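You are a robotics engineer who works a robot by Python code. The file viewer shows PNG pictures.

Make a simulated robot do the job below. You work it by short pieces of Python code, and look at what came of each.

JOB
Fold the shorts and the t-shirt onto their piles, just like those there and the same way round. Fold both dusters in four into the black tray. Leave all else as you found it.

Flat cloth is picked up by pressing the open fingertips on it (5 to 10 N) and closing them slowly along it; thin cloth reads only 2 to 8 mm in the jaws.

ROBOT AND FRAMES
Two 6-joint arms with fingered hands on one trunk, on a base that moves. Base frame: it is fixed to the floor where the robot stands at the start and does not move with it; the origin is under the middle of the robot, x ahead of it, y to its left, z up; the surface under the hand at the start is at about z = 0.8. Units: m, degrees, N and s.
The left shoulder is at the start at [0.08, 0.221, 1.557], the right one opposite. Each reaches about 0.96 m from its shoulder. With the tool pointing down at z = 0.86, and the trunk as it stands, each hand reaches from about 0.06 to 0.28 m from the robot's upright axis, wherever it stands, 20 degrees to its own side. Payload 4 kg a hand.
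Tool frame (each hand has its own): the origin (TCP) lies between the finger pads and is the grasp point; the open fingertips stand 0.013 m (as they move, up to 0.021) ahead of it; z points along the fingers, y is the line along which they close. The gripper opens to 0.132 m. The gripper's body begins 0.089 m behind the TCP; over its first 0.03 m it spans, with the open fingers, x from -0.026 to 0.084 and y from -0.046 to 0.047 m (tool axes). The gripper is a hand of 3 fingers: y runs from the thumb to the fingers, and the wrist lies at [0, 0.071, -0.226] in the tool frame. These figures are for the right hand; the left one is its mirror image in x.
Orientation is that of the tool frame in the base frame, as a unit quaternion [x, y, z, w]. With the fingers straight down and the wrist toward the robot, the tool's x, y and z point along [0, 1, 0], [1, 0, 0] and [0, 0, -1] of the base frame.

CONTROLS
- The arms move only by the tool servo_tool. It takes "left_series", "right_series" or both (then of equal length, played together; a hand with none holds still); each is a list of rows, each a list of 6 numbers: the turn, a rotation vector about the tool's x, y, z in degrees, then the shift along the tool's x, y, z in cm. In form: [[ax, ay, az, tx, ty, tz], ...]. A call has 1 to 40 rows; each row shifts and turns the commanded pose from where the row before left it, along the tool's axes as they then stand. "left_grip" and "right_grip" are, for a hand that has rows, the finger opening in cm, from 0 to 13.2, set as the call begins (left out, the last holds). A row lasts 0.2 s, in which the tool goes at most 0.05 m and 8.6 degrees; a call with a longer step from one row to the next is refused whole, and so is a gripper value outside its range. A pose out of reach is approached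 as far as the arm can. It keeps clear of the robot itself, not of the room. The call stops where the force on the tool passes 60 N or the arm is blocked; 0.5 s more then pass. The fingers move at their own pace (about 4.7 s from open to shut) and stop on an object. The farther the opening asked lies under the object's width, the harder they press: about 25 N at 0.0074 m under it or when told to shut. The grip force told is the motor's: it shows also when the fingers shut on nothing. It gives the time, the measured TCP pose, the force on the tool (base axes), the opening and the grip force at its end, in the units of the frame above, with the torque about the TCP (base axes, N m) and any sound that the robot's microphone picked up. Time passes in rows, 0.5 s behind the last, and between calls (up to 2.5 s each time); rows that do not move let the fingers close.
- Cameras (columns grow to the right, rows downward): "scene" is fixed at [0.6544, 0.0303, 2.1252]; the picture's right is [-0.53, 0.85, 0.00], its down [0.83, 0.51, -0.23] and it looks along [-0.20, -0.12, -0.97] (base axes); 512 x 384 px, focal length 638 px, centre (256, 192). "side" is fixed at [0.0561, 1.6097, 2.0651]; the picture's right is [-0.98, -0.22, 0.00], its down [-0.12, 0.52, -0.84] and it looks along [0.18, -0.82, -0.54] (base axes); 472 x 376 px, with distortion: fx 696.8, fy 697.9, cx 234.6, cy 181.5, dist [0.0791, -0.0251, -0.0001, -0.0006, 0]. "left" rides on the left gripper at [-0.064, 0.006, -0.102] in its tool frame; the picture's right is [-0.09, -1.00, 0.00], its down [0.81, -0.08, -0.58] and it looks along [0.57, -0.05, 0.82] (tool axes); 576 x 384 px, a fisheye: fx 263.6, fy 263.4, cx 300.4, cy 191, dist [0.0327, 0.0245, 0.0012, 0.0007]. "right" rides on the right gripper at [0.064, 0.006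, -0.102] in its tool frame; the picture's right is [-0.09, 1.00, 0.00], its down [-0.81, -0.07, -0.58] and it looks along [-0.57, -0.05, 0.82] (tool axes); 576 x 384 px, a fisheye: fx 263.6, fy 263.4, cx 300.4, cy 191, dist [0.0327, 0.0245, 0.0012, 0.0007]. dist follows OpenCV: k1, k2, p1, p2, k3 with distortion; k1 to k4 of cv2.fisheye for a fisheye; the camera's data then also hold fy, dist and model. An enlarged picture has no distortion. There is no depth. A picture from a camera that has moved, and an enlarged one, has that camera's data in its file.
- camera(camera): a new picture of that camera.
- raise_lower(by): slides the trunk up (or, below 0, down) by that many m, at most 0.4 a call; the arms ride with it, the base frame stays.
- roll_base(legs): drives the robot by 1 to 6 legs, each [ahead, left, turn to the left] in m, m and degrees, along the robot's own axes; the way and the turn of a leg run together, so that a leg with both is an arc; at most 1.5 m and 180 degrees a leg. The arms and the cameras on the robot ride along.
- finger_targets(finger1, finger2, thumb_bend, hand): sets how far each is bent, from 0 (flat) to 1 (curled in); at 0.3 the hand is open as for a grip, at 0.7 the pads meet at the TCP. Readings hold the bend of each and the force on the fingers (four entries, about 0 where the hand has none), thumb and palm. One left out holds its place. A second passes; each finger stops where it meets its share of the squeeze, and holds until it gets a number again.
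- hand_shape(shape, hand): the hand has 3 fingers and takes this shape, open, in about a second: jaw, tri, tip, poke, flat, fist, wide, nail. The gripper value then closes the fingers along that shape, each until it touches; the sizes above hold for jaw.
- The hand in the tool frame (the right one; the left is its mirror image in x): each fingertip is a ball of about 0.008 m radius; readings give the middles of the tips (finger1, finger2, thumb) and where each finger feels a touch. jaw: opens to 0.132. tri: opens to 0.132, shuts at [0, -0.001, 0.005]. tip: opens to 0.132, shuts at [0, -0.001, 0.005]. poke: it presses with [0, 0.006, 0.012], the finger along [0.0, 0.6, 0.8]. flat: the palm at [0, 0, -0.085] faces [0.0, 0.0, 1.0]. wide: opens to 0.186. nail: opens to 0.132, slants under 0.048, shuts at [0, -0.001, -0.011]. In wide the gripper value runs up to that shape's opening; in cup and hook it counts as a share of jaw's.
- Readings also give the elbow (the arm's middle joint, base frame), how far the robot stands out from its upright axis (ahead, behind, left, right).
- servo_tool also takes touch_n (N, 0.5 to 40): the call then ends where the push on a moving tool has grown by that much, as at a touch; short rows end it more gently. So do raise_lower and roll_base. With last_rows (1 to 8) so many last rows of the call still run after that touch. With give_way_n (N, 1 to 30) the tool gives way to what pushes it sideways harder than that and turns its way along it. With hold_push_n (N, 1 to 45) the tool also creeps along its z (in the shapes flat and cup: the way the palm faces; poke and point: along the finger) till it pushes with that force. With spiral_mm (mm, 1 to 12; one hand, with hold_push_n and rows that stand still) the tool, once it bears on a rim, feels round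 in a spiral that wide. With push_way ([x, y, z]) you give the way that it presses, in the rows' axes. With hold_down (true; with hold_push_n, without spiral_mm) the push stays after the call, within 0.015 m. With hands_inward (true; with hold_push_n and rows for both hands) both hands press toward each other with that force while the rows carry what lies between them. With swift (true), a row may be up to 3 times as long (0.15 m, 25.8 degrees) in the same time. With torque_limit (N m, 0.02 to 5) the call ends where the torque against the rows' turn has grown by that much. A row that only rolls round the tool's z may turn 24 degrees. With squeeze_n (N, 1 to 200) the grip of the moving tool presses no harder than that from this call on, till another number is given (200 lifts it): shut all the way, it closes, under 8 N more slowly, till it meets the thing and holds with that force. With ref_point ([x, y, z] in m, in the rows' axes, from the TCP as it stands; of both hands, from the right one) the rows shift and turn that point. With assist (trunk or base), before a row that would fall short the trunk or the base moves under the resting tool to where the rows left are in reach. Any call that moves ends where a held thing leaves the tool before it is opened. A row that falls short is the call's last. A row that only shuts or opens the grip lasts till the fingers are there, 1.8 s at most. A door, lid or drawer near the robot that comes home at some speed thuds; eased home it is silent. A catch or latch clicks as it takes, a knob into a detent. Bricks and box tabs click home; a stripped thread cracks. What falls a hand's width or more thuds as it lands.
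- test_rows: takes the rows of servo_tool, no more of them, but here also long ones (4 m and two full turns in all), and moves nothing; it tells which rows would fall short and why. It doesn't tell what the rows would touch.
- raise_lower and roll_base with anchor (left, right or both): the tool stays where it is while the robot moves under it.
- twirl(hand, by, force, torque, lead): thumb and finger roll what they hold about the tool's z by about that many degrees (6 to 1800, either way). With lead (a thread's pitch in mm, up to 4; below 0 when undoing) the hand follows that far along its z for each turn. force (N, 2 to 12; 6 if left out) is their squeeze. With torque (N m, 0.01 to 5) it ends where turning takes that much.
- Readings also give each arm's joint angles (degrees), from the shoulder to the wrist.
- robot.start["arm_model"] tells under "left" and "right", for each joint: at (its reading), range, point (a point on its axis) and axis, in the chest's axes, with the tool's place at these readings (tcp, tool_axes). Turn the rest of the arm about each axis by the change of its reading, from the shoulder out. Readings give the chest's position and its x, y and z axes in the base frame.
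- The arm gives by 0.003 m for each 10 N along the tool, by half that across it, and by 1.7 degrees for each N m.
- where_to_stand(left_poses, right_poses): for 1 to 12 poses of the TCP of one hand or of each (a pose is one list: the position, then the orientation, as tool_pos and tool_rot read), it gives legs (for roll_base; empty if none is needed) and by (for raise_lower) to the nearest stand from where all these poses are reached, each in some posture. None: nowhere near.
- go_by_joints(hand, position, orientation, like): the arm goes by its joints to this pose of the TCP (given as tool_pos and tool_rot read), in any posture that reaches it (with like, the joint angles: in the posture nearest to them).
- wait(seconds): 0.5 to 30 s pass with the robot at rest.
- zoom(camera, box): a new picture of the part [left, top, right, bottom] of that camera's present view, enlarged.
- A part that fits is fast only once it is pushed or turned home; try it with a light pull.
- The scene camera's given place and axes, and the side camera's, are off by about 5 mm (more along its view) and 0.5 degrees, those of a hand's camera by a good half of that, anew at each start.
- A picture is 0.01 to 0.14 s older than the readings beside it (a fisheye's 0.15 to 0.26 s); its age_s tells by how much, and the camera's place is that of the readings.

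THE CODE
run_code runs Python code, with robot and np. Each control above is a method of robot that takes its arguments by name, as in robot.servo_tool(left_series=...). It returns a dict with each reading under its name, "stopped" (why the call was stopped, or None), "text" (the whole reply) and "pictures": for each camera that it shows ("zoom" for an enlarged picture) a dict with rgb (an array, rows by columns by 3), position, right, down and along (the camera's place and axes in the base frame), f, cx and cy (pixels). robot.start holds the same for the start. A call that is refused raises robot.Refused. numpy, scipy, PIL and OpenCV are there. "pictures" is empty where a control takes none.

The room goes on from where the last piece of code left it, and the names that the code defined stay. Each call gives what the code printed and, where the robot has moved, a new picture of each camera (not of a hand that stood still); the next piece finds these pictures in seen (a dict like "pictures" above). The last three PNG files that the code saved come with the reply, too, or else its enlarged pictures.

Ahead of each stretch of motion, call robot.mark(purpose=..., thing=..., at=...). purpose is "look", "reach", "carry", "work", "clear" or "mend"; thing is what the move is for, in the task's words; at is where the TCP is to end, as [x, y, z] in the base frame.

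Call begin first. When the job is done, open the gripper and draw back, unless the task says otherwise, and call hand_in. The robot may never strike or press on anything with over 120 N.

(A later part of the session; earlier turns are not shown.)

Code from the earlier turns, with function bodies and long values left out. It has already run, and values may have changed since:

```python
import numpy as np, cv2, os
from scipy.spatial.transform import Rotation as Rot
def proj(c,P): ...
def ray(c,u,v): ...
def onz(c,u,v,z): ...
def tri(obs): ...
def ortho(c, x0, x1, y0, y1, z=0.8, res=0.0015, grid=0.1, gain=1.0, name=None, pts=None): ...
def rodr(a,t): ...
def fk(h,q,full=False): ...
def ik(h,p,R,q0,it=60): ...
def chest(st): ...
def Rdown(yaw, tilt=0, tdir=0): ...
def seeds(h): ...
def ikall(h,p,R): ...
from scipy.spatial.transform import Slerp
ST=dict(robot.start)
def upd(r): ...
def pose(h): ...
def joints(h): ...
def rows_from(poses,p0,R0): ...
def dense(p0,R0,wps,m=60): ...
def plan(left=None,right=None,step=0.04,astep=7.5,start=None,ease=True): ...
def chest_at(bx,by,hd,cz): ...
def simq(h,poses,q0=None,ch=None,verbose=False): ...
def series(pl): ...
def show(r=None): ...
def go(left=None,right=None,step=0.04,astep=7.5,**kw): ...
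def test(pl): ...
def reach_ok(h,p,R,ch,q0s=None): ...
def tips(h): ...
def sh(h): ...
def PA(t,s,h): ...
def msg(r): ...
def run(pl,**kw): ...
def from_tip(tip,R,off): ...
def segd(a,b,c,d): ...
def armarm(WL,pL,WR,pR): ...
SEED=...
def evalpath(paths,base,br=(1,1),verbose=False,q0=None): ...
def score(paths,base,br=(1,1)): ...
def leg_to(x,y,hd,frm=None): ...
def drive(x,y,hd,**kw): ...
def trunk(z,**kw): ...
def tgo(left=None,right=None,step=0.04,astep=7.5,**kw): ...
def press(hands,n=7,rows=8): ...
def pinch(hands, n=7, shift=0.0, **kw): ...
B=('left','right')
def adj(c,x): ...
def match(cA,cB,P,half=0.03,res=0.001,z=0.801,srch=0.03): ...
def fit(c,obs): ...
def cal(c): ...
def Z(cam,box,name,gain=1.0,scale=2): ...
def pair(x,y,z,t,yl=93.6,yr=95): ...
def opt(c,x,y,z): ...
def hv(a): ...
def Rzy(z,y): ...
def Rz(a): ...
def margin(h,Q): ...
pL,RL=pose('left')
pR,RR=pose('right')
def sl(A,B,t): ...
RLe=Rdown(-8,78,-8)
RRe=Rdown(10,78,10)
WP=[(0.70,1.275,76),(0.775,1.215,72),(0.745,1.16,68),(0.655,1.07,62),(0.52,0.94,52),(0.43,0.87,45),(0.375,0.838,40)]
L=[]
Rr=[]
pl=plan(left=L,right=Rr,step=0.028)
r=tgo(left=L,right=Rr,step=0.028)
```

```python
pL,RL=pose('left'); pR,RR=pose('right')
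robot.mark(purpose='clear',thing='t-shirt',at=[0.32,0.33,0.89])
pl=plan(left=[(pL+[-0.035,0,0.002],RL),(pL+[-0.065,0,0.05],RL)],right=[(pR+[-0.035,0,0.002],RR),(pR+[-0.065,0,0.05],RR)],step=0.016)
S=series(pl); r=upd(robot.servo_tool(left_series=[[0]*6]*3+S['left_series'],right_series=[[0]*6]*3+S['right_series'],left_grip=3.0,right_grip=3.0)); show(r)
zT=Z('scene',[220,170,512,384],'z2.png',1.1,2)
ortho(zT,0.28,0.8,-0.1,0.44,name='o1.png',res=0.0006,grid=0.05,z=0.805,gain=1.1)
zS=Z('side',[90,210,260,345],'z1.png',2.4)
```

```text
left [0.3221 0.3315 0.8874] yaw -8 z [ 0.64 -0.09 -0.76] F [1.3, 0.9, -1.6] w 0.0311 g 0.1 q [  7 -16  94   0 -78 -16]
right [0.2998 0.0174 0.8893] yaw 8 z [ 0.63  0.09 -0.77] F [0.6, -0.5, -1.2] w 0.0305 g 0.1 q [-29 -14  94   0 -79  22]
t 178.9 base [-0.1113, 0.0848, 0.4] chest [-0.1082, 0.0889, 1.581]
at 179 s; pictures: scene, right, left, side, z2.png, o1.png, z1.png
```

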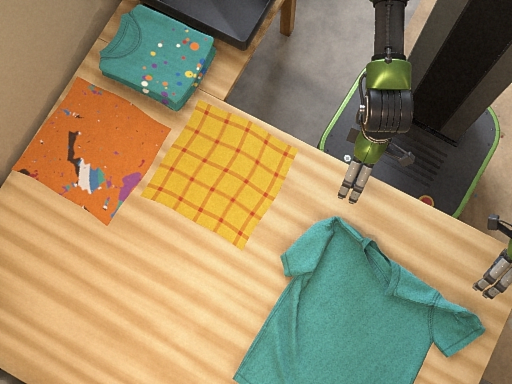

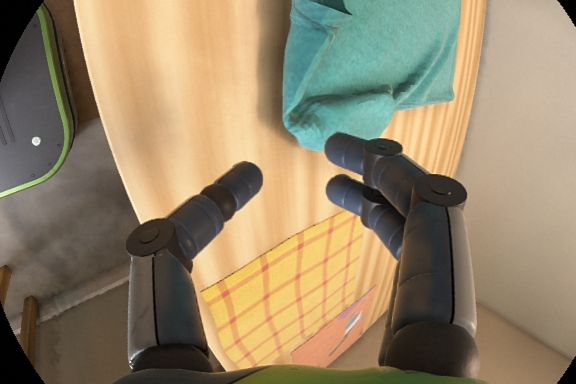

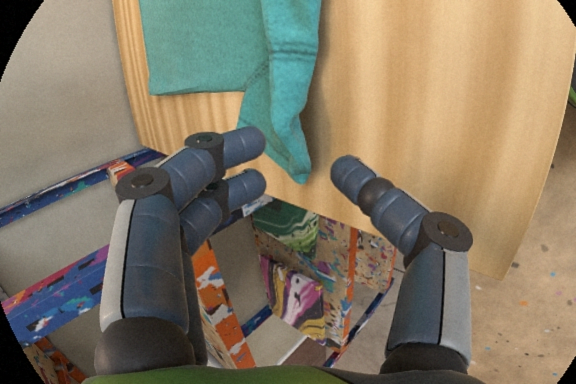

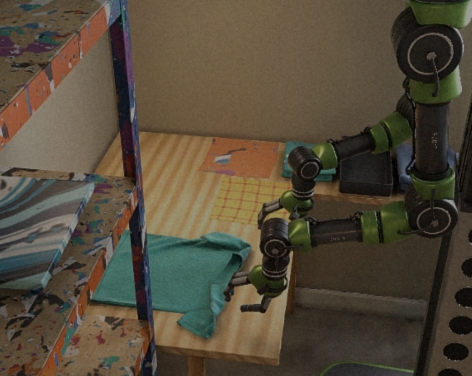

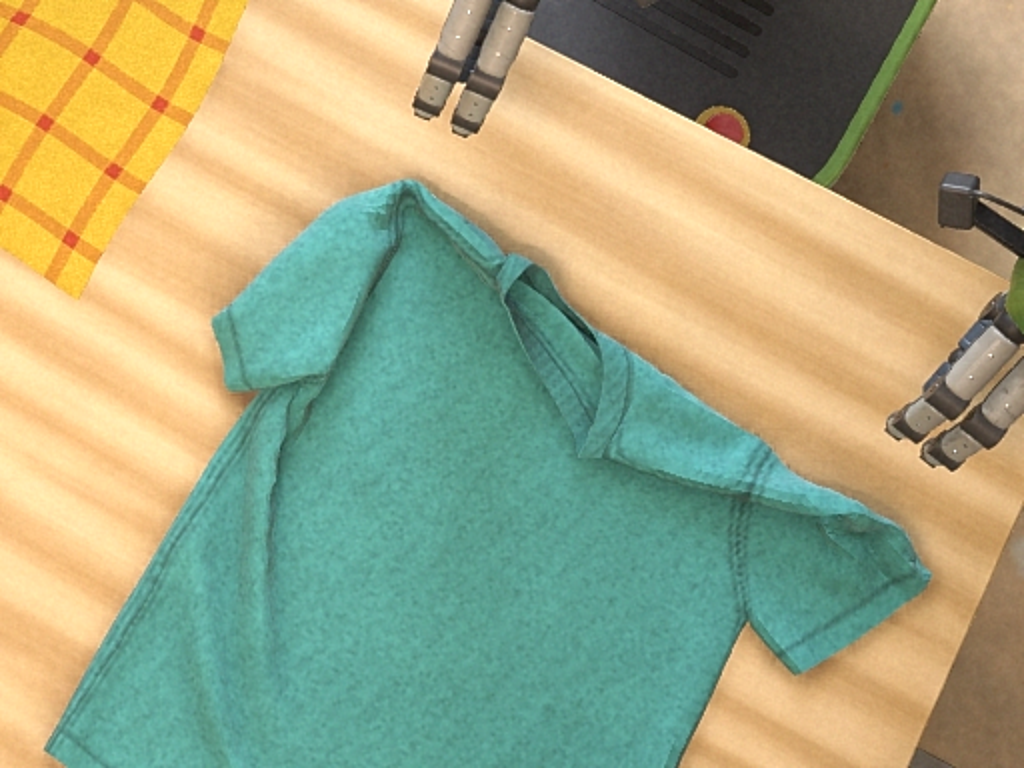

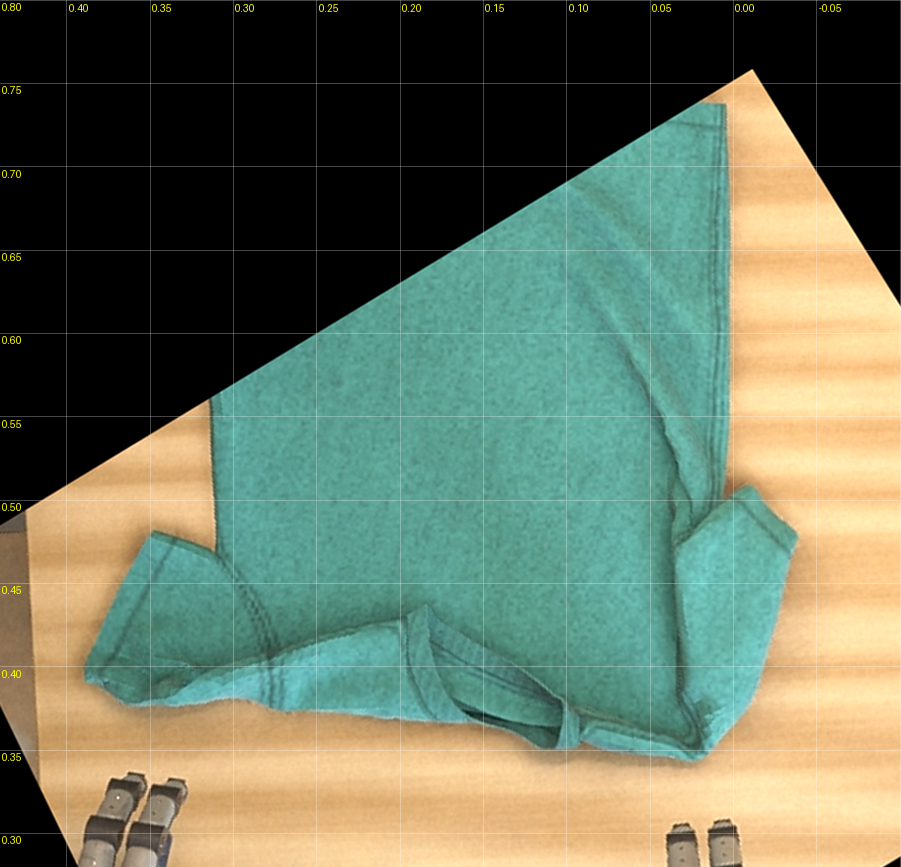

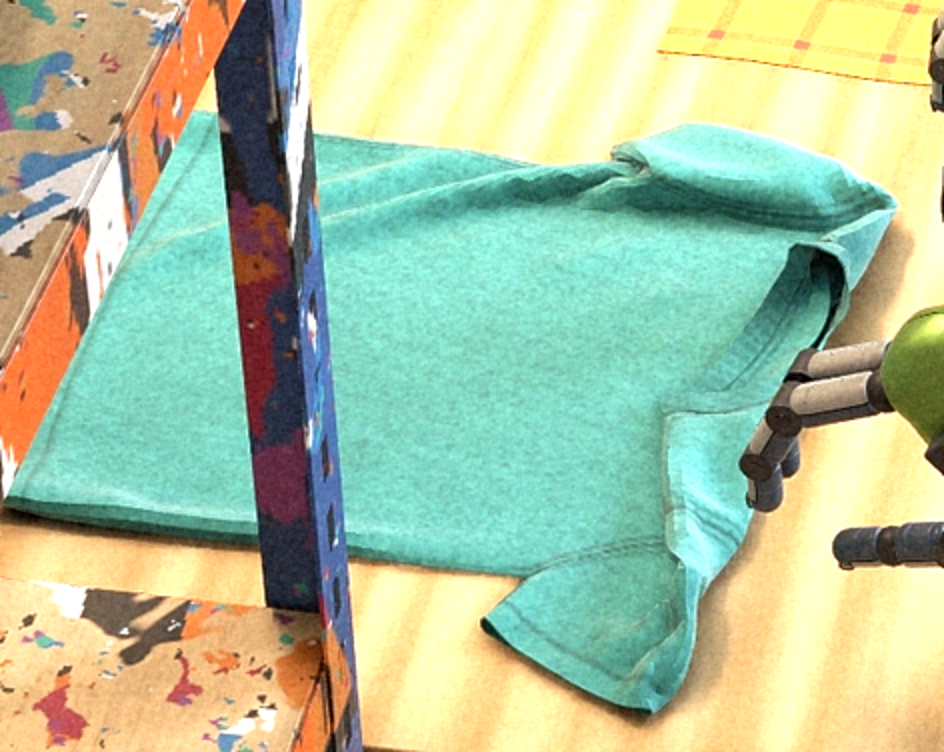

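```python
S14=dict(seen)
for nm,a,b in (('neck L',(583,457),(665,410)),('shoulder L',(752,492),(676,540)),('neck R',(503,295),(797,243)),('shoulder R',(410,182),(895,208)),('cuff top L',(930,575),(652,712)),('cuff low L',(796,672),(482,624)),('armpit L',(748,620),(524,577)),('hem R',(47,750),(195,111))):
    P,e=tri([(zT,a[0]/2,a[1]/2),(zS,b[0]/2,b[1]/2)]); print(nm,P.round(3),np.round(e[0],4))
print('hem L',onz(zS,4/2,505/2,0.803).round(3),onz(S14['left'],152,93,0.803).round(3))
print('cuff top R',tri([(zT,213/2,320/2),(zS,690/2,125/2)]))
zQ=Z('scene',[270,205,350,295],'z1.png',1.2,2); zS2=Z('side',[190,222,260,262],'z2.png',2.4)
```

```text
neck L [0.433 0.187 0.802] 0.0033
shoulder L [0.403 0.28  0.806] 0.0013
neck R [0.384 0.099 0.847] 0.0023
shoulder R [0.347 0.021 0.816] 0.0016
cuff top L [0.389 0.389 0.803] 0.0031
cuff low L [0.478 0.349 0.802] 0.0015
armpit L [0.468 0.313 0.8  ] 0.0007
hem R [0.737 0.007 0.81 ] 0.0001
hem L [0.723 0.319 0.803] [0.739 0.325 0.803]
cuff top R (array([ 0.47478769, -0.0385615 ,  0.80666987]), [0.004320080380459872, 0.004320080380459857])
at 179 s; pictures: z1.png, z2.png
```

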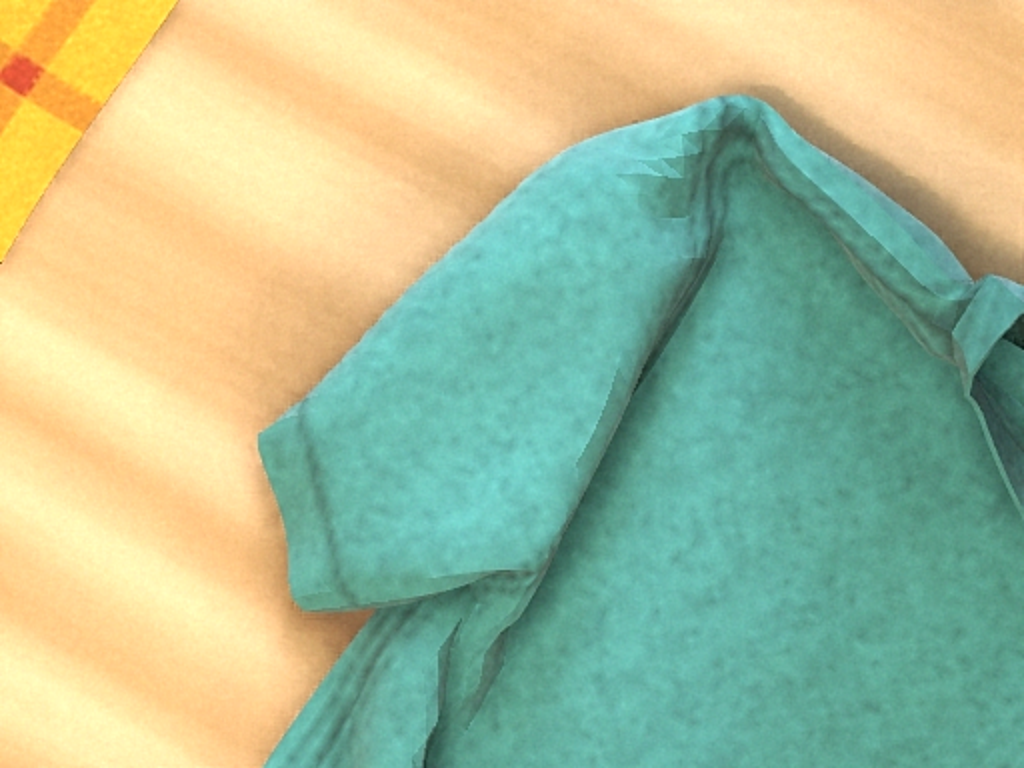

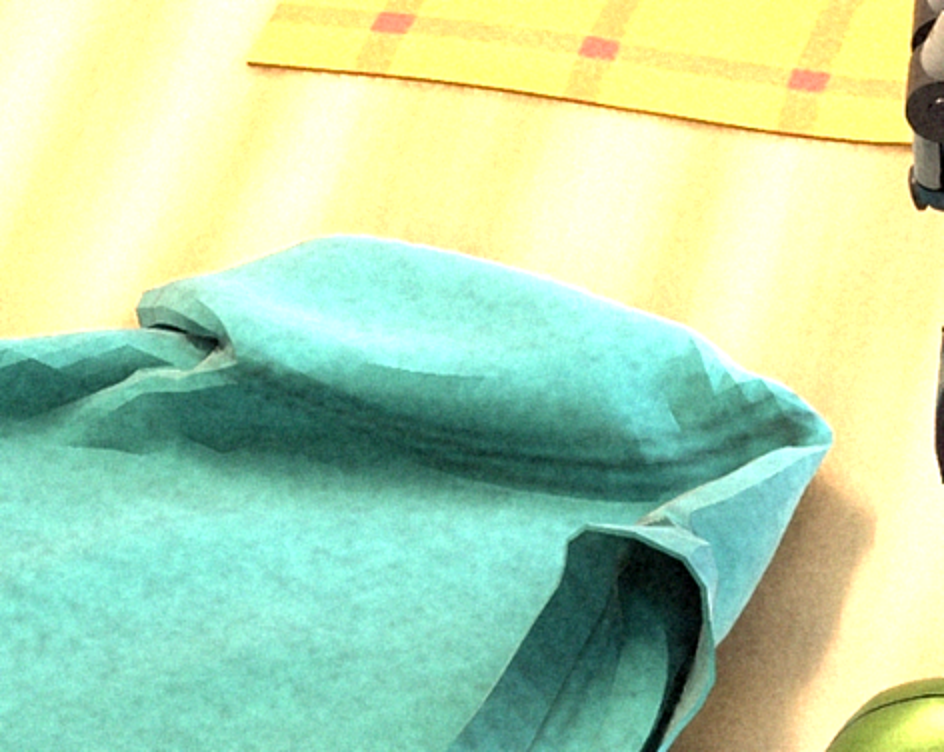

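```python
def sidefold(sgn,yf,ye,cuff0,cuff1,yawL0,yawL1):
    # sgn +1: flap goes toward +y
    Lh=abs(yf-ye)-0.016; far=[]; near=[]; Rn=abs(yf-cuff1[1])
    for a,t in ((0,0),(45,10),(90,22),(135,36),(165,45)):
        c,s=np.cos(np.radians(a)),np.sin(np.radians(a))
        far.append((np.array([0.70,yf-sgn*Lh*c*0.92,0.816+Lh*s*0.85+0.008*a/165]),Rdown(180,t,-90*sgn)))
        near.append((np.array([cuff1[0] if a else cuff0[0],yf-sgn*Rn*c*0.95,0.816+Rn*s*0.8]),Rdown(yawL0+(yawL1-yawL0)*a/165,t*0.3,-90*sgn)))
    return dict(left=near,right=far)
FR=sidefold(1,0.071,0.004,(0.46,-0.03),(0.41,-0.06),-110,-100)
FL=sidefold(-1,0.241,0.322,(0.41,0.365),(0.41,0.365),-70,-100)
R=[]
for bx in (0.0,0.06,0.12):
  for by in (-0.22,-0.15,-0.08):
    for hd in (15,25,35):
      for cz in (1.42,1.48):
        a=score(FR,(bx,by,hd,cz),(-1,1)); b=score(FL,(bx,by,hd,cz),(-1,1))
        R.append((round(min(a[0],b[0]),1),round(a[0],1),round(b[0],1),round(a[1],3),round(b[1],3),bx,by,hd,cz))
for x in sorted(R,reverse=True)[:8]: print([float(v) for v in x])
best=sorted(R,reverse=True)[0]; evalpath(FR,best[5:],(-1,1),True); evalpath(FL,best[5:],(-1,1),True)
thR=np.array([0,-0.043,0.0045])
SW=[from_tip(p,Rdown(135,18,135),thR) for p in ((0.445,0.092,0.84),(0.432,0.105,0.8175),(0.385,0.15,0.8175),(0.295,0.225,0.8185))]
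simq('right',SW,SEED['right',1],chest_at(-0.111,0.085,0.4,1.50),True);
```

```text
[-33.8, -33.8, -0.6, 0.017, 0.128, 0.12, -0.08, 35.0, 1.42]
[-99.0, -99.0, -99.0, 0.126, 0.144, 0.06, -0.15, 15.0, 1.48]
[-99.0, -99.0, -99.0, 0.124, 0.167, 0.12, -0.22, 15.0, 1.48]
[-99.0, -99.0, -99.0, 0.116, 0.157, 0.06, -0.22, 15.0, 1.48]
[-99.0, -99.0, -99.0, 0.114, 0.152, 0.0, -0.22, 25.0, 1.48]
[-99.0, -99.0, -99.0, 0.111, 0.165, 0.06, -0.22, 25.0, 1.48]
[-99.0, -99.0, -99.0, 0.109, 0.155, 0.0, -0.22, 35.0, 1.48]
[-99.0, -99.0, -99.0, 0.108, 0.145, 0.0, -0.22, 15.0, 1.48]
left
[[ -70.     13.     81.    -39.   -102.    -80.      0.      0.16    0.08    1.06    0.44   -0.12    1.04]
 [ -69.      3.    105.    -40.   -114.    -88.      0.      0.11    0.11    1.05    0.39   -0.07    1.12]
 [ -54.     -2.    117.    -37.   -112.   -100.      0.      0.08    0.14    1.04    0.39    0.03    1.15]
 [ -37.     -5.    116.    -29.   -101.   -107.      0.      0.06    0.15    1.04    0.4     0.13    1.12]
 [ -30.     -6.    109.    -25.    -93.   -108.      0.      0.06    0.15    1.04    0.4     0.18    1.08]]
right
[[  -2.       2.      93.     -25.     -64.    -138.       0.       0.35    -0.18     1.05     0.63     0.02     1.04 ]
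 [  -8.       8.      92.     -33.     -75.    -139.       0.       0.38    -0.16     1.05     0.63     0.08     1.07 ]
 [ -14.      17.      80.     -43.     -83.    -139.       0.       0.41    -0.11     1.07     0.63     0.16     1.07 ]
 [ -20.      29.      55.     -52.     -86.    -134.       0.       0.44    -0.04     1.11     0.63     0.24     1.04 ]
 [ -22.      48.      12.     -58.     -80.    -118.       0.001    0.48     0.04     1.2      0.63     0.28     1.   ]]
left
[[ -14.      3.     92.    -40.    -93.    -94.      0.      0.11    0.17    1.05    0.43    0.29    1.04]
 [ -20.      0.    107.    -44.   -100.   -103.      0.      0.1     0.16    1.04    0.42    0.24    1.11]
 [ -35.     -2.    114.    -49.   -107.   -103.      0.      0.08    0.15    1.04    0.41    0.14    1.13]
 [ -51.     -3.    108.    -53.   -109.    -95.      0.      0.08    0.14    1.04    0.4     0.05    1.09]
 [ -57.     -2.     99.    -54.   -106.    -90.      0.      0.08    0.14    1.04    0.4     0.01    1.04]]
right
[[ -23.     44.     29.    -41.    -57.   -104.      0.      0.46    0.03    1.18    0.63    0.3     1.04]
 [ -20.     29.     62.    -31.    -63.   -114.      0.      0.43   -0.04    1.11    0.63    0.24    1.08]
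 [ -15.     17.     82.    -21.    -59.   -118.      0.      0.41   -0.11    1.07    0.63    0.16    1.08]
 [  -7.      6.     89.     -7.    -44.   -122.      0.      0.37   -0.16    1.05    0.63    0.07    1.04]
 [  -2.      3.     85.      5.    -31.   -129.      0.      0.36   -0.18    1.05    0.63    0.02    1.  ]]
[0.417 0.12  0.858] [ -29   22   62  -22  -79 -102] 0.0 elb [ 0.13 -0.05  1.17] wr [0.42 0.12 1.09]
[0.404 0.133 0.835] [-31  23  57 -22 -76 -99] 0.0 elb [ 0.12 -0.04  1.17] wr [0.41 0.13 1.07]
[0.357 0.178 0.835] [-38  20  61 -22 -80 -93] 0.0001 elb [ 0.1  -0.03  1.16] wr [0.36 0.18 1.07]
[0.267 0.253 0.836] [-52  18  64 -22 -86 -80] 0.0 elb [ 0.06 -0.01  1.15] wr [0.27 0.25 1.07]
at 179 s; pictures: none, as the robot has not moved
```

```python
POST=np.array([0.517,0.472])
def postclear(paths,base,br):
    ch=chest_at(*base); Q,E,W=simq('left',paths['left'],SEED['left',br],ch); t=np.linspace(0,1,12)[:,None]
    return min(np.linalg.norm((w[a]+(w[b]-w[a])*t)[:,:2]-POST,axis=1).min() for w in W for a,b in ((1,2),(2,4)))
def sidefold2(sgn,yf,ye,cuff0,cuff1,y0,y1,tmax=42,nl=12):
    Lh=abs(yf-ye)-0.016; far=[]; near=[]; Rn=abs(yf-cuff1[1])
    for a,t in ((0,0),(45,0.22),(90,0.5),(135,0.8),(165,1)):
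        c,s=np.cos(np.radians(a)),np.sin(np.radians(a))
        far.append((np.array([0.70,yf-sgn*Lh*c*0.92,0.816+Lh*s*0.85+0.008*a/165]),Rdown(180,t*tmax,-90*sgn)))
        near.append((np.array([cuff1[0] if a else cuff0[0],yf-sgn*Rn*c*0.95 if a else cuff0[1],0.816+Rn*s*0.8]),Rdown(y0+(y1-y0)*a/165,min(1,2*t)*nl,-25*sgn)))
    return dict(left=far,right=near) if sgn>0 else dict(left=near,right=far)
FR=sidefold2(1,0.071,0.004,(0.455,-0.025),(0.41,-0.055),150,130,nl=20)
FL=sidefold2(-1,0.241,0.322,(0.40,0.365),(0.41,0.365),-125,-130,nl=20)
R=[]
for bx in (-0.02,0.03,0.08):
  for by in (0.16,0.22,0.28,0.34):
    for hd in (0,-12,-24,-36):
      for cz in (1.40,1.46):
        a=score(FR,(bx,by,hd,cz),(-1,1)); R.append((round(a[0],1),round(a[1],3),bx,by,hd,cz))
for x in sorted(R,reverse=True)[:6]: print([float(v) for v in x],postclear(FR,x[2:],-1).round(3))
R=[]
for bx in (0.03,0.08,0.13):
  for by in (0.15,0.09,0.03,-0.03):
    for hd in (0,12,24,36):
      for cz in (1.40,1.46):
        a=score(FL,(bx,by,hd,cz),(-1,1)); R.append((round(a[0],1),round(a[1],3),bx,by,hd,cz))
for x in sorted(R,reverse=True)[:6]: print([float(v) for v in x])
```

```text
[11.1, 0.168, 0.08, 0.34, -36.0, 1.46] 0.122
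[8.7, 0.162, 0.08, 0.34, -36.0, 1.4] 0.122
[7.7, 0.173, 0.08, 0.34, -24.0, 1.4] 0.115
[5.0, 0.147, 0.08, 0.28, -24.0, 1.46] 0.138
[4.6, 0.145, 0.03, 0.34, -36.0, 1.4] 0.132
[3.3, 0.144, 0.08, 0.28, -12.0, 1.4] 0.133
[13.1, 0.174, 0.08, -0.03, 36.0, 1.46]
[11.4, 0.168, 0.08, -0.03, 36.0, 1.4]
[9.2, 0.187, 0.13, -0.03, 36.0, 1.4]
[8.0, 0.19, 0.13, -0.03, 36.0, 1.46]
[6.6, 0.152, 0.03, -0.03, 36.0, 1.4]
[6.5, 0.152, 0.08, 0.03, 24.0, 1.46]
at 179 s; pictures: none, as the robot has not moved
```

```python
robot.mark(purpose='reach',thing='t-shirt',at=[0.445,0.092,0.84])
r=tgo(left=[((0.39,0.23,0.94),Rdown(-70,25,-20)),((0.452,0.090,0.98),Rdown(-135))],right=[((0.34,-0.10,0.97),Rdown(75,35,0)),((0.39,-0.20,1.05),Rdown(140,25,0))],astep=8.3,left_grip=0.6,right_grip=2.6)
r=trunk(1.45); show(r)
zL=Z('left',[150,20,450,300],'z1.png',1.3,1.6)
```

```text
MSG: left joints allow a turn about the tool's z of: [60.0, -280.0] | right joints allow a turn about the tool's z of: [100.0, -20.0]
left [0.4528 0.0911 0.8484] yaw -135 z [-0.  0. -1.] F [0.0, 0.0, -0.6] w 0.0053 g 0.1 q [ -32   21   70  -40  -82 -100]
right [ 0.3903 -0.1994  0.9205] yaw 137 z [ 0.43 -0.01 -0.91] F [0.6, -0.2, 0.0] w 0.026 g 0.1 q [   5  -17  117  -30  -45 -127]
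t 186.2 base [-0.1113, 0.0848, 0.4] chest [-0.1073, 0.0876, 1.4499]
at 186 s; pictures: scene, right, left, side, z1.png
```

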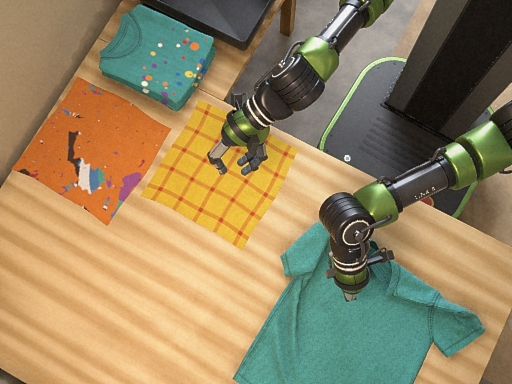

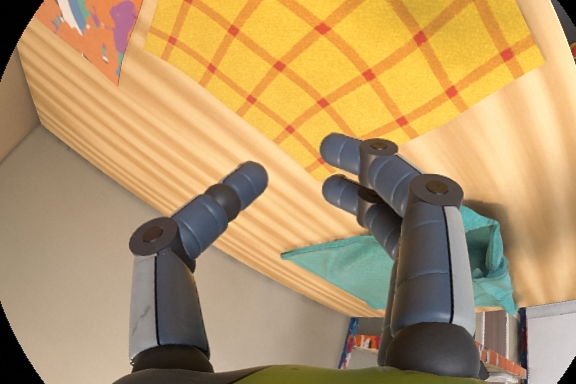

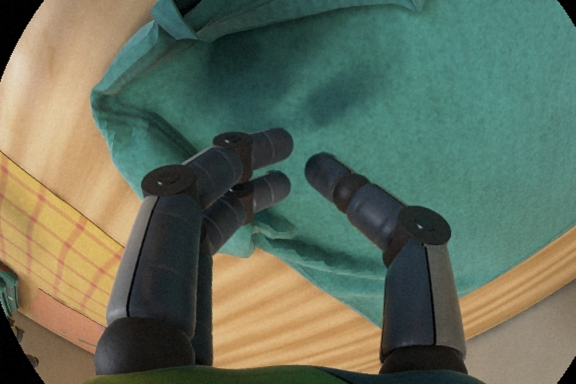

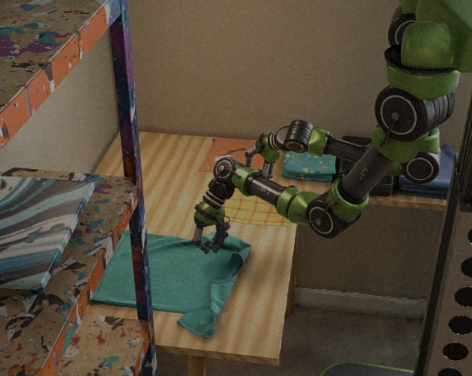

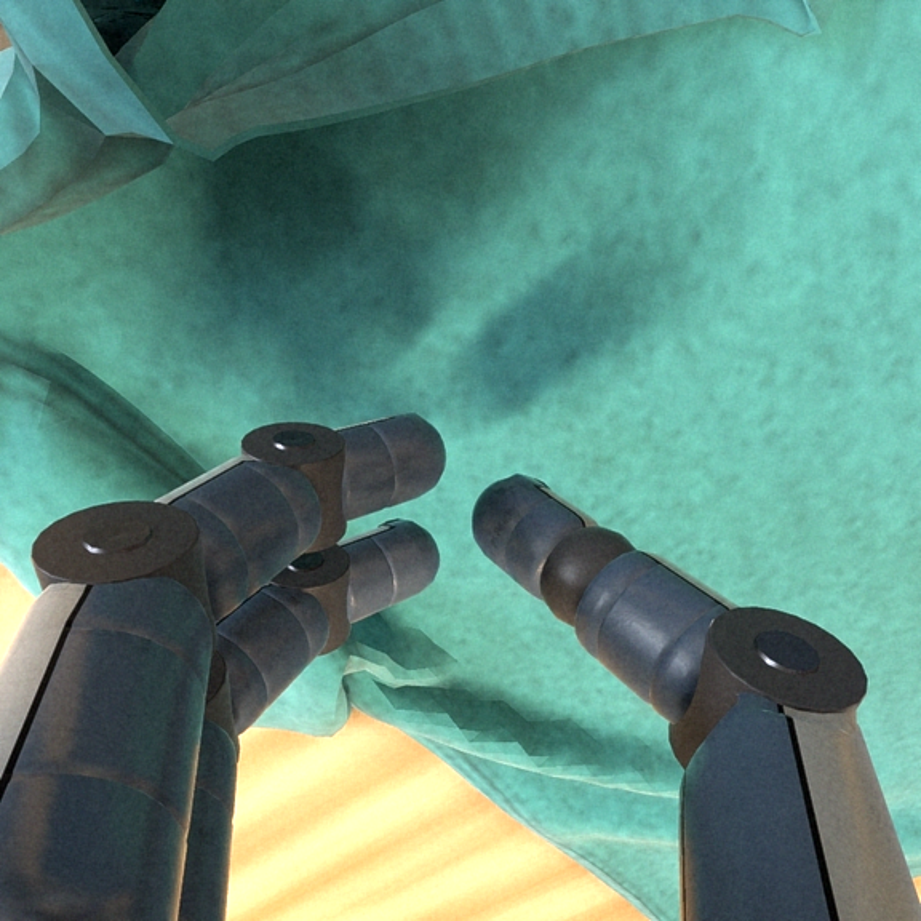

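```python
robot.mark(purpose='work',thing='t-shirt',at=[0.30,0.205,0.823])
r=tgo(left=[((0.435,0.108,0.822),Rdown(-135)),((0.385,0.15,0.821),Rdown(-135)),((0.295,0.205,0.823),Rdown(-135))],step=0.014); show(r)
zT=Z('scene',[260,190,512,384],'z2.png',1.1,2); zS=Z('side',[150,220,270,345],'z1.png',2.4)
```

```text
MSG: left joints allow a turn about the tool's z of: [50.0, -50.0]
left [0.2956 0.2056 0.8229] yaw -135 z [-0.  0. -1.] F [0.6, 0.2, -0.5] w 0.0053 g 0.0 q [ -30  -10  102  -39  -82 -103]
right [ 0.3909 -0.1989  0.9195] yaw 137 z [ 0.43 -0.01 -0.91] F [0.4, -0.3, -0.2] w 0.026 g 0.1 q [   5  -16  116  -31  -45 -127]
t 190.0 base [-0.1113, 0.0848, 0.4] chest [-0.1081, 0.0882, 1.4499]
at 190 s; pictures: scene, left, side, z2.png, z1.png
```

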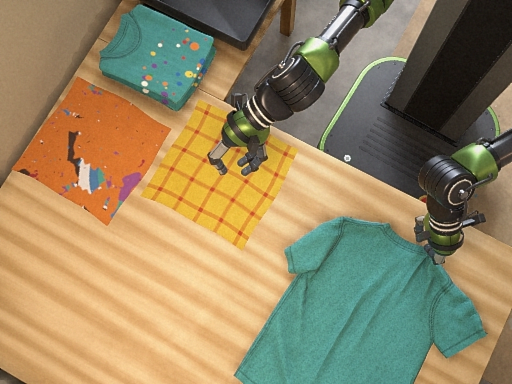

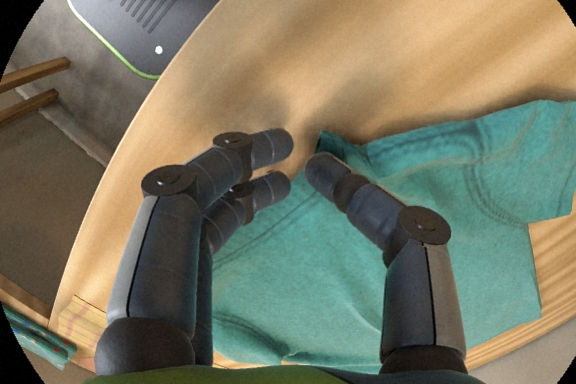

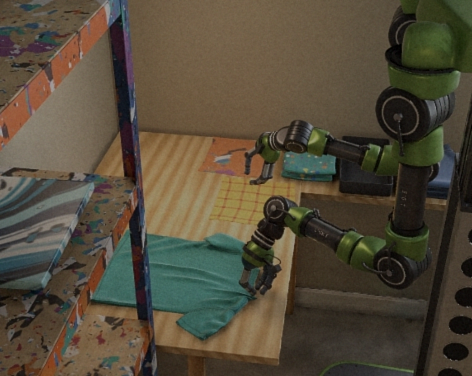

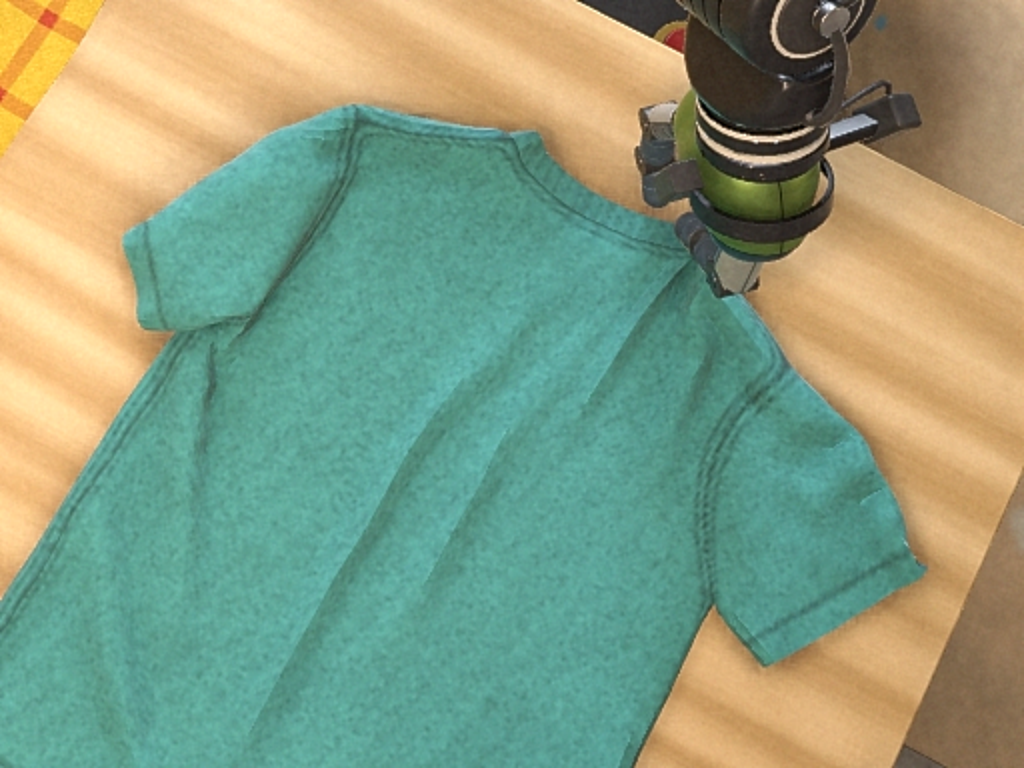

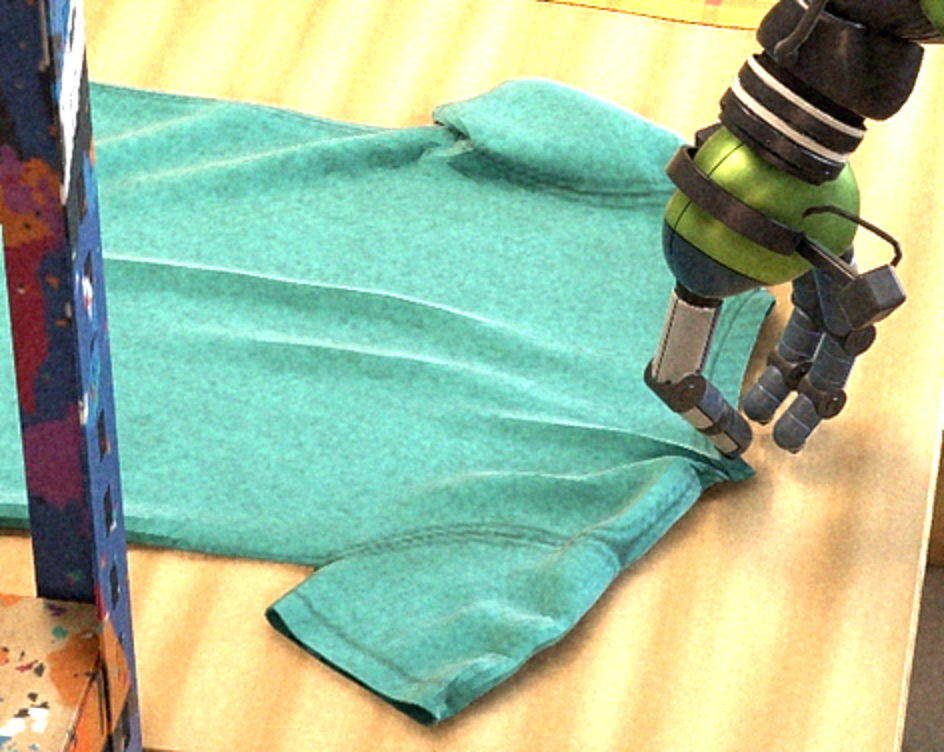

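```python
robot.mark(purpose='reach',thing='t-shirt',at=[0.71,0.02,0.86])
r=tgo(left=[((0.29,0.21,0.85),Rdown(-135)),((0.33,0.215,0.92),Rdown(-137))],left_grip=2.6)
zT=Z('scene',[220,170,512,384],'z2.png',1.1,2)
ortho(zT,0.26,0.8,-0.1,0.44,name='o1.png',res=0.0006,grid=0.05,z=0.805,gain=1.1)
r=drive(0.06,0.335,-33); show(r)
```

```text
MSG: left joints allow a turn about the tool's z of: [50.0, -40.0]
left [0.4966 0.185  0.9196] yaw -171 z [-0.   -0.01 -1.  ] F [-0.1, 0.4, -0.3] w 0.0252 g 0.0 q [ -25   -6  114  -36  -90 -119]
right [ 0.3149 -0.1923  0.9197] yaw 103 z [ 0.35 -0.24 -0.91] F [-0.1, -0.8, -0.8] w 0.026 g 0.0 q [   5  -16  116  -31  -45 -127]
t 193.8 base [0.0612, 0.327, -33.9] chest [0.0632, 0.3255, 1.4499]
at 194 s; pictures: scene, right, left, side, z2.png, o1.png
```

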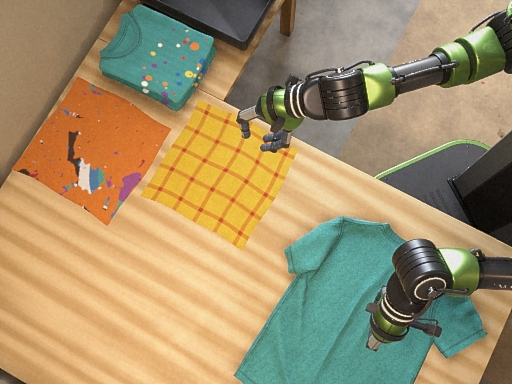

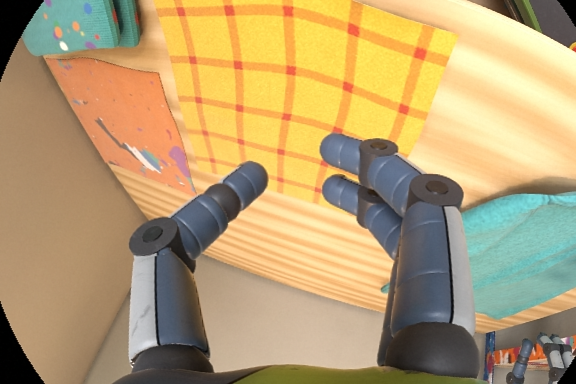

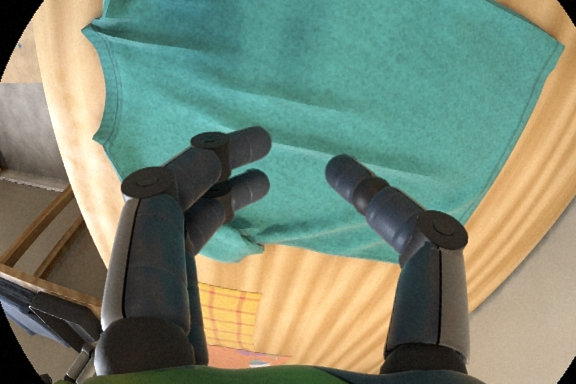

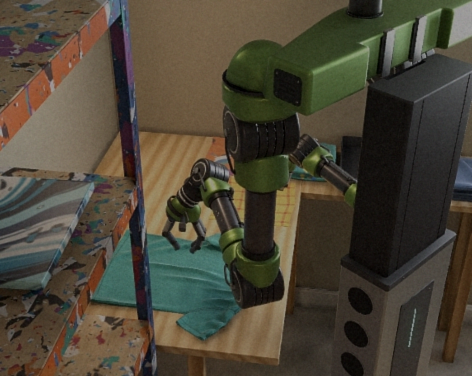

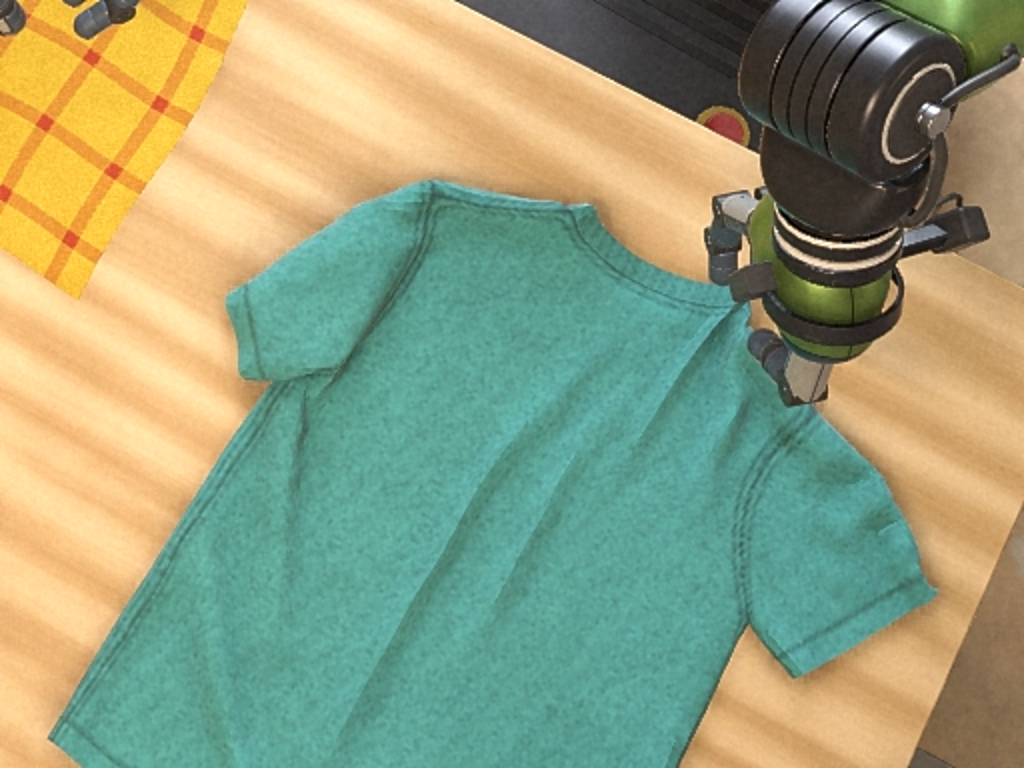

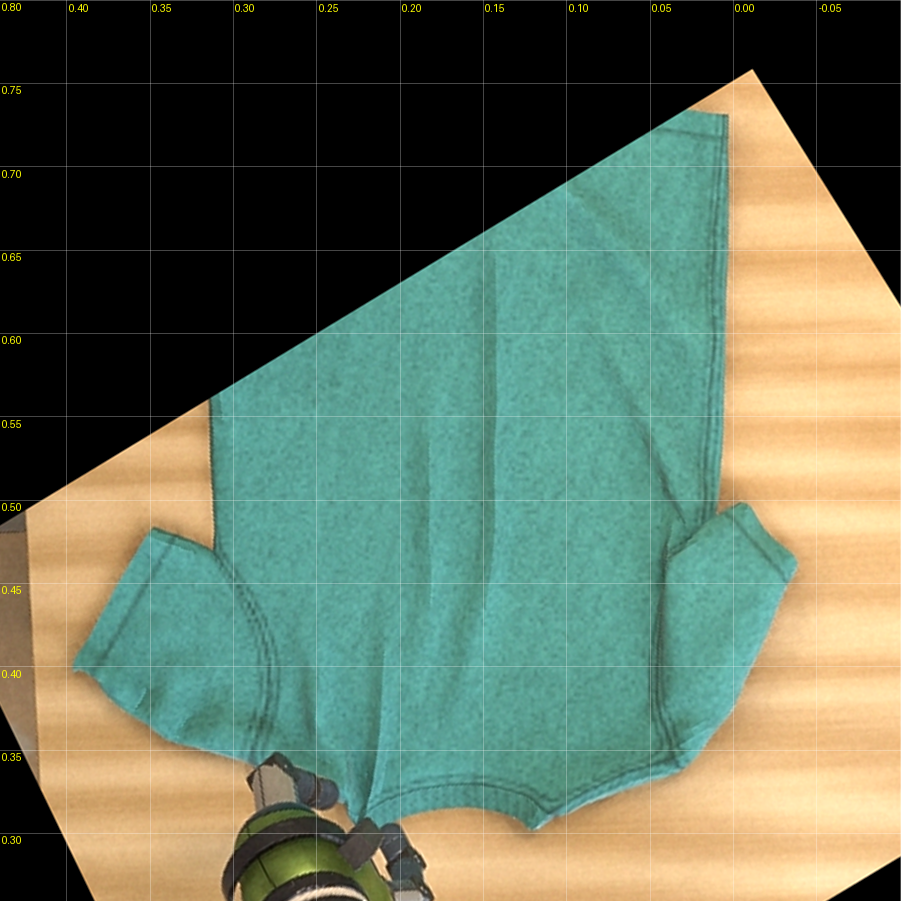

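```python
r=tgo(left=[((0.62,0.09,0.90),Rdown(-177)),((0.704,0.021,0.845),Rdown(180))],right=[((0.39,-0.09,0.90),Rdown(128,12,-30)),((0.449,-0.021,0.855),Rdown(150))],step=0.04); show(r)
cL=cal(robot.camera(camera='left')['pictures']['left']); cR_=robot.camera(camera='right')['pictures']['right']
ortho(cL,0.62,0.78,-0.04,0.12,name='o1.png',res=0.0003,grid=0.02,z=0.804,gain=1.2,pts=tips('left'))
zR=Z('right',[170,40,430,300],'z1.png',1.1,1.6)
ortho(cR_,0.36,0.54,-0.09,0.07,name='o2.png',res=0.0003,grid=0.02,z=0.806,gain=1.1,pts=tips('right'))
```

```text
MSG: left joints allow a turn about the tool's z of: [40.0, -20.0] | right joints allow a turn about the tool's z of: [100.0, -10.0]
left [0.7031 0.021  0.845 ] yaw -180 z [ 0.  0. -1.] F [0.3, 0.2, -0.4] w 0.0252 g 0.0 q [ -16   37   43  -36  -56 -116]
right [ 0.4481 -0.021   0.855 ] yaw 150 z [ 0.01 -0.   -1.  ] F [0.4, 0.3, 0.0] w 0.026 g 0.0 q [ -22    1   96  -13  -59 -159]
t 196.4 base [0.0612, 0.327, -33.9] chest [0.0635, 0.3241, 1.4499]
at 196 s; pictures: scene, right, left, side, o1.png, z1.png, o2.png
```

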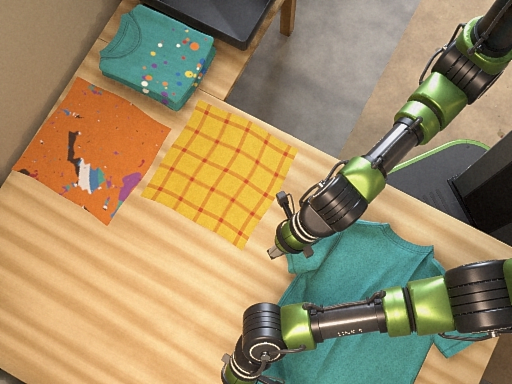

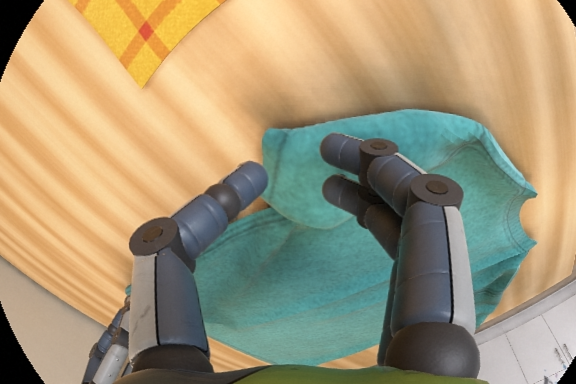

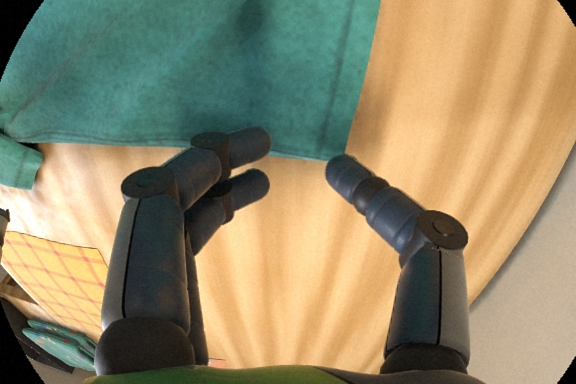

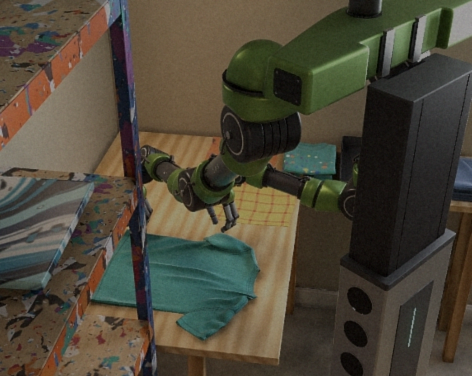

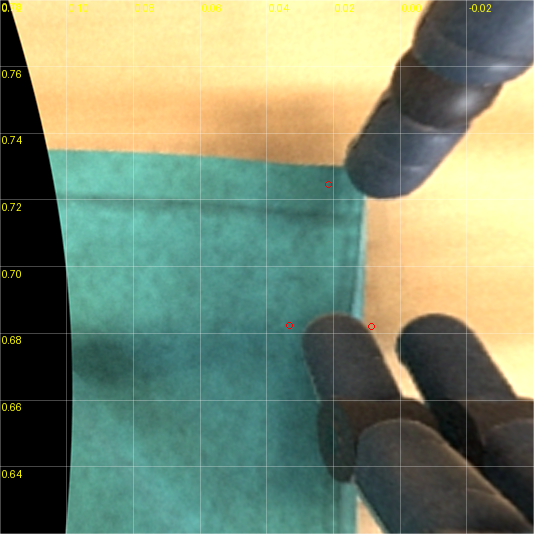

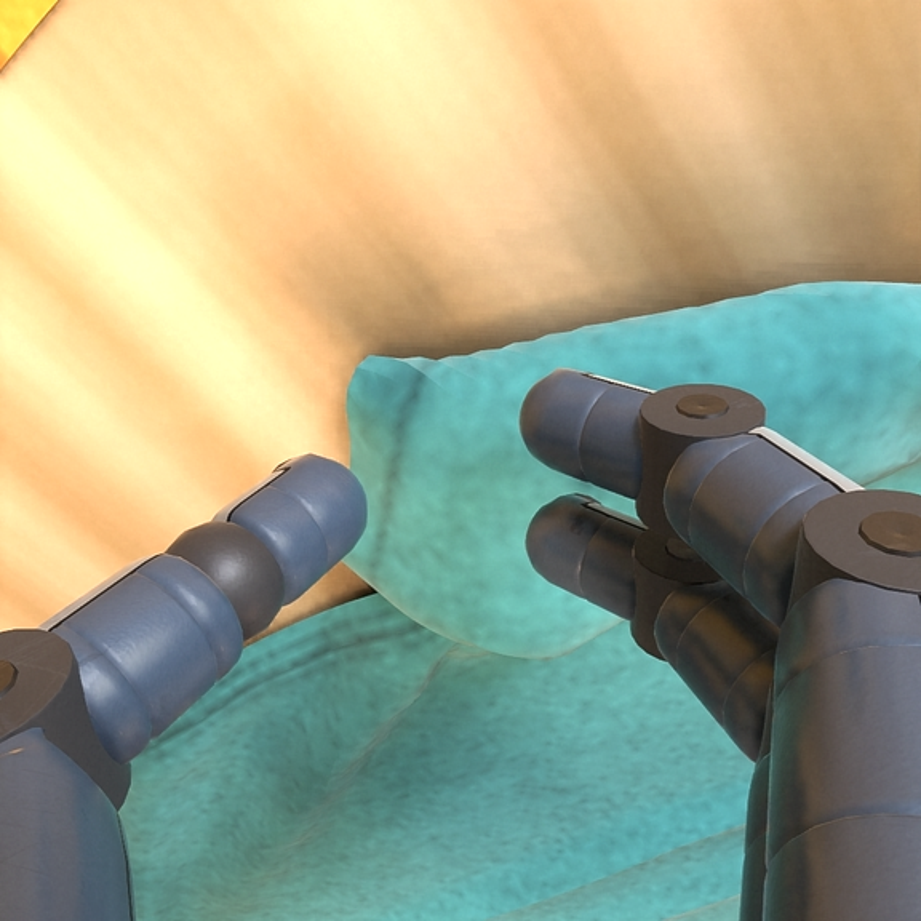

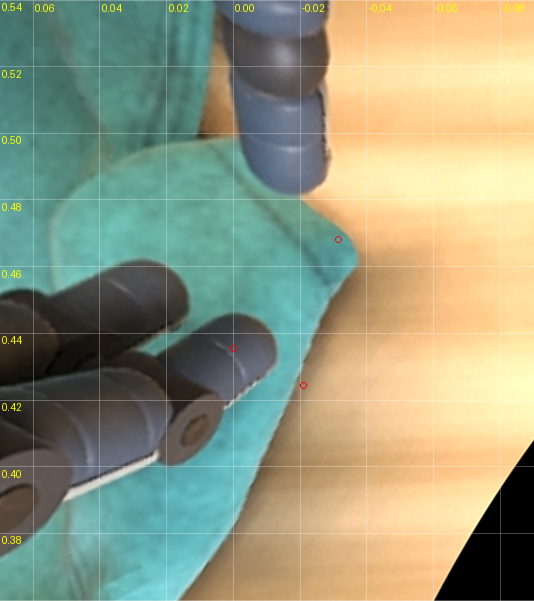

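```python
robot.mark(purpose='reach',thing='t-shirt',at=[0.703,0.027,0.816])
r=go(left=[((0.703,0.027,0.826),Rdown(180))],right=[((0.447,-0.018,0.826),Rdown(150))],step=0.02)
r=press(B,6); show(r)
robot.mark(purpose='work',thing='t-shirt',at=[0.692,0.027,0.816])
r=pinch(B,6,shift=1.0); show(r); print(ST['left_fingertips'],ST['right_fingertips'])
a=Z('left',[210,70,400,260],'z1.png',1.4,1.3); b=Z('right',[200,70,390,260],'z2.png',1.2,1.3)
```

```text
MSG: left joints allow a turn about the tool's z of: [40.0, -20.0] | right joints allow a turn about the tool's z of: [110.0, -10.0]
left [0.7042 0.0263 0.8165] yaw -180 z [ 0.  0. -1.] F [0.1, 1.9, 7.4] w 0.0241 g 0.0 q [ -15   40   32  -40  -50 -111]
right [ 0.4476 -0.0179  0.8172] yaw 150 z [-0.  0. -1.] F [-1.3, -0.4, 7.5] w 0.0255 g 0.2 q [ -22    1   90  -14  -53 -157]
t 200.8 base [0.0612, 0.327, -33.9] chest [0.0621, 0.3251, 1.45]
left [0.6923 0.0263 0.8162] yaw -180 z [ 0.  0. -1.] F [0.6, -0.3, 3.3] w 0.0 g 25.6 q [ -16   37   38  -38  -53 -112]
right [ 0.438  -0.0125  0.8167] yaw 150 z [-0. -0. -1.] F [0.6, -0.1, 4.4] w 0.0 g 25.0 q [ -22    0   92  -15  -54 -156]
t 203.0 base [0.0612, 0.3269, -33.9] chest [0.0628, 0.3244, 1.4499]
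[[-0.0118, 0.0041, 0.0049], [0.0123, 0.0033, 0.0046], [0.0, -0.0078, 0.0043]] [[0.0123, 0.0049, 0.0059], [-0.012, 0.0054, 0.0051], [0.0003, -0.0072, 0.0039]]
at 203 s; pictures: scene, right, left, side, z1.png, z2.png
```

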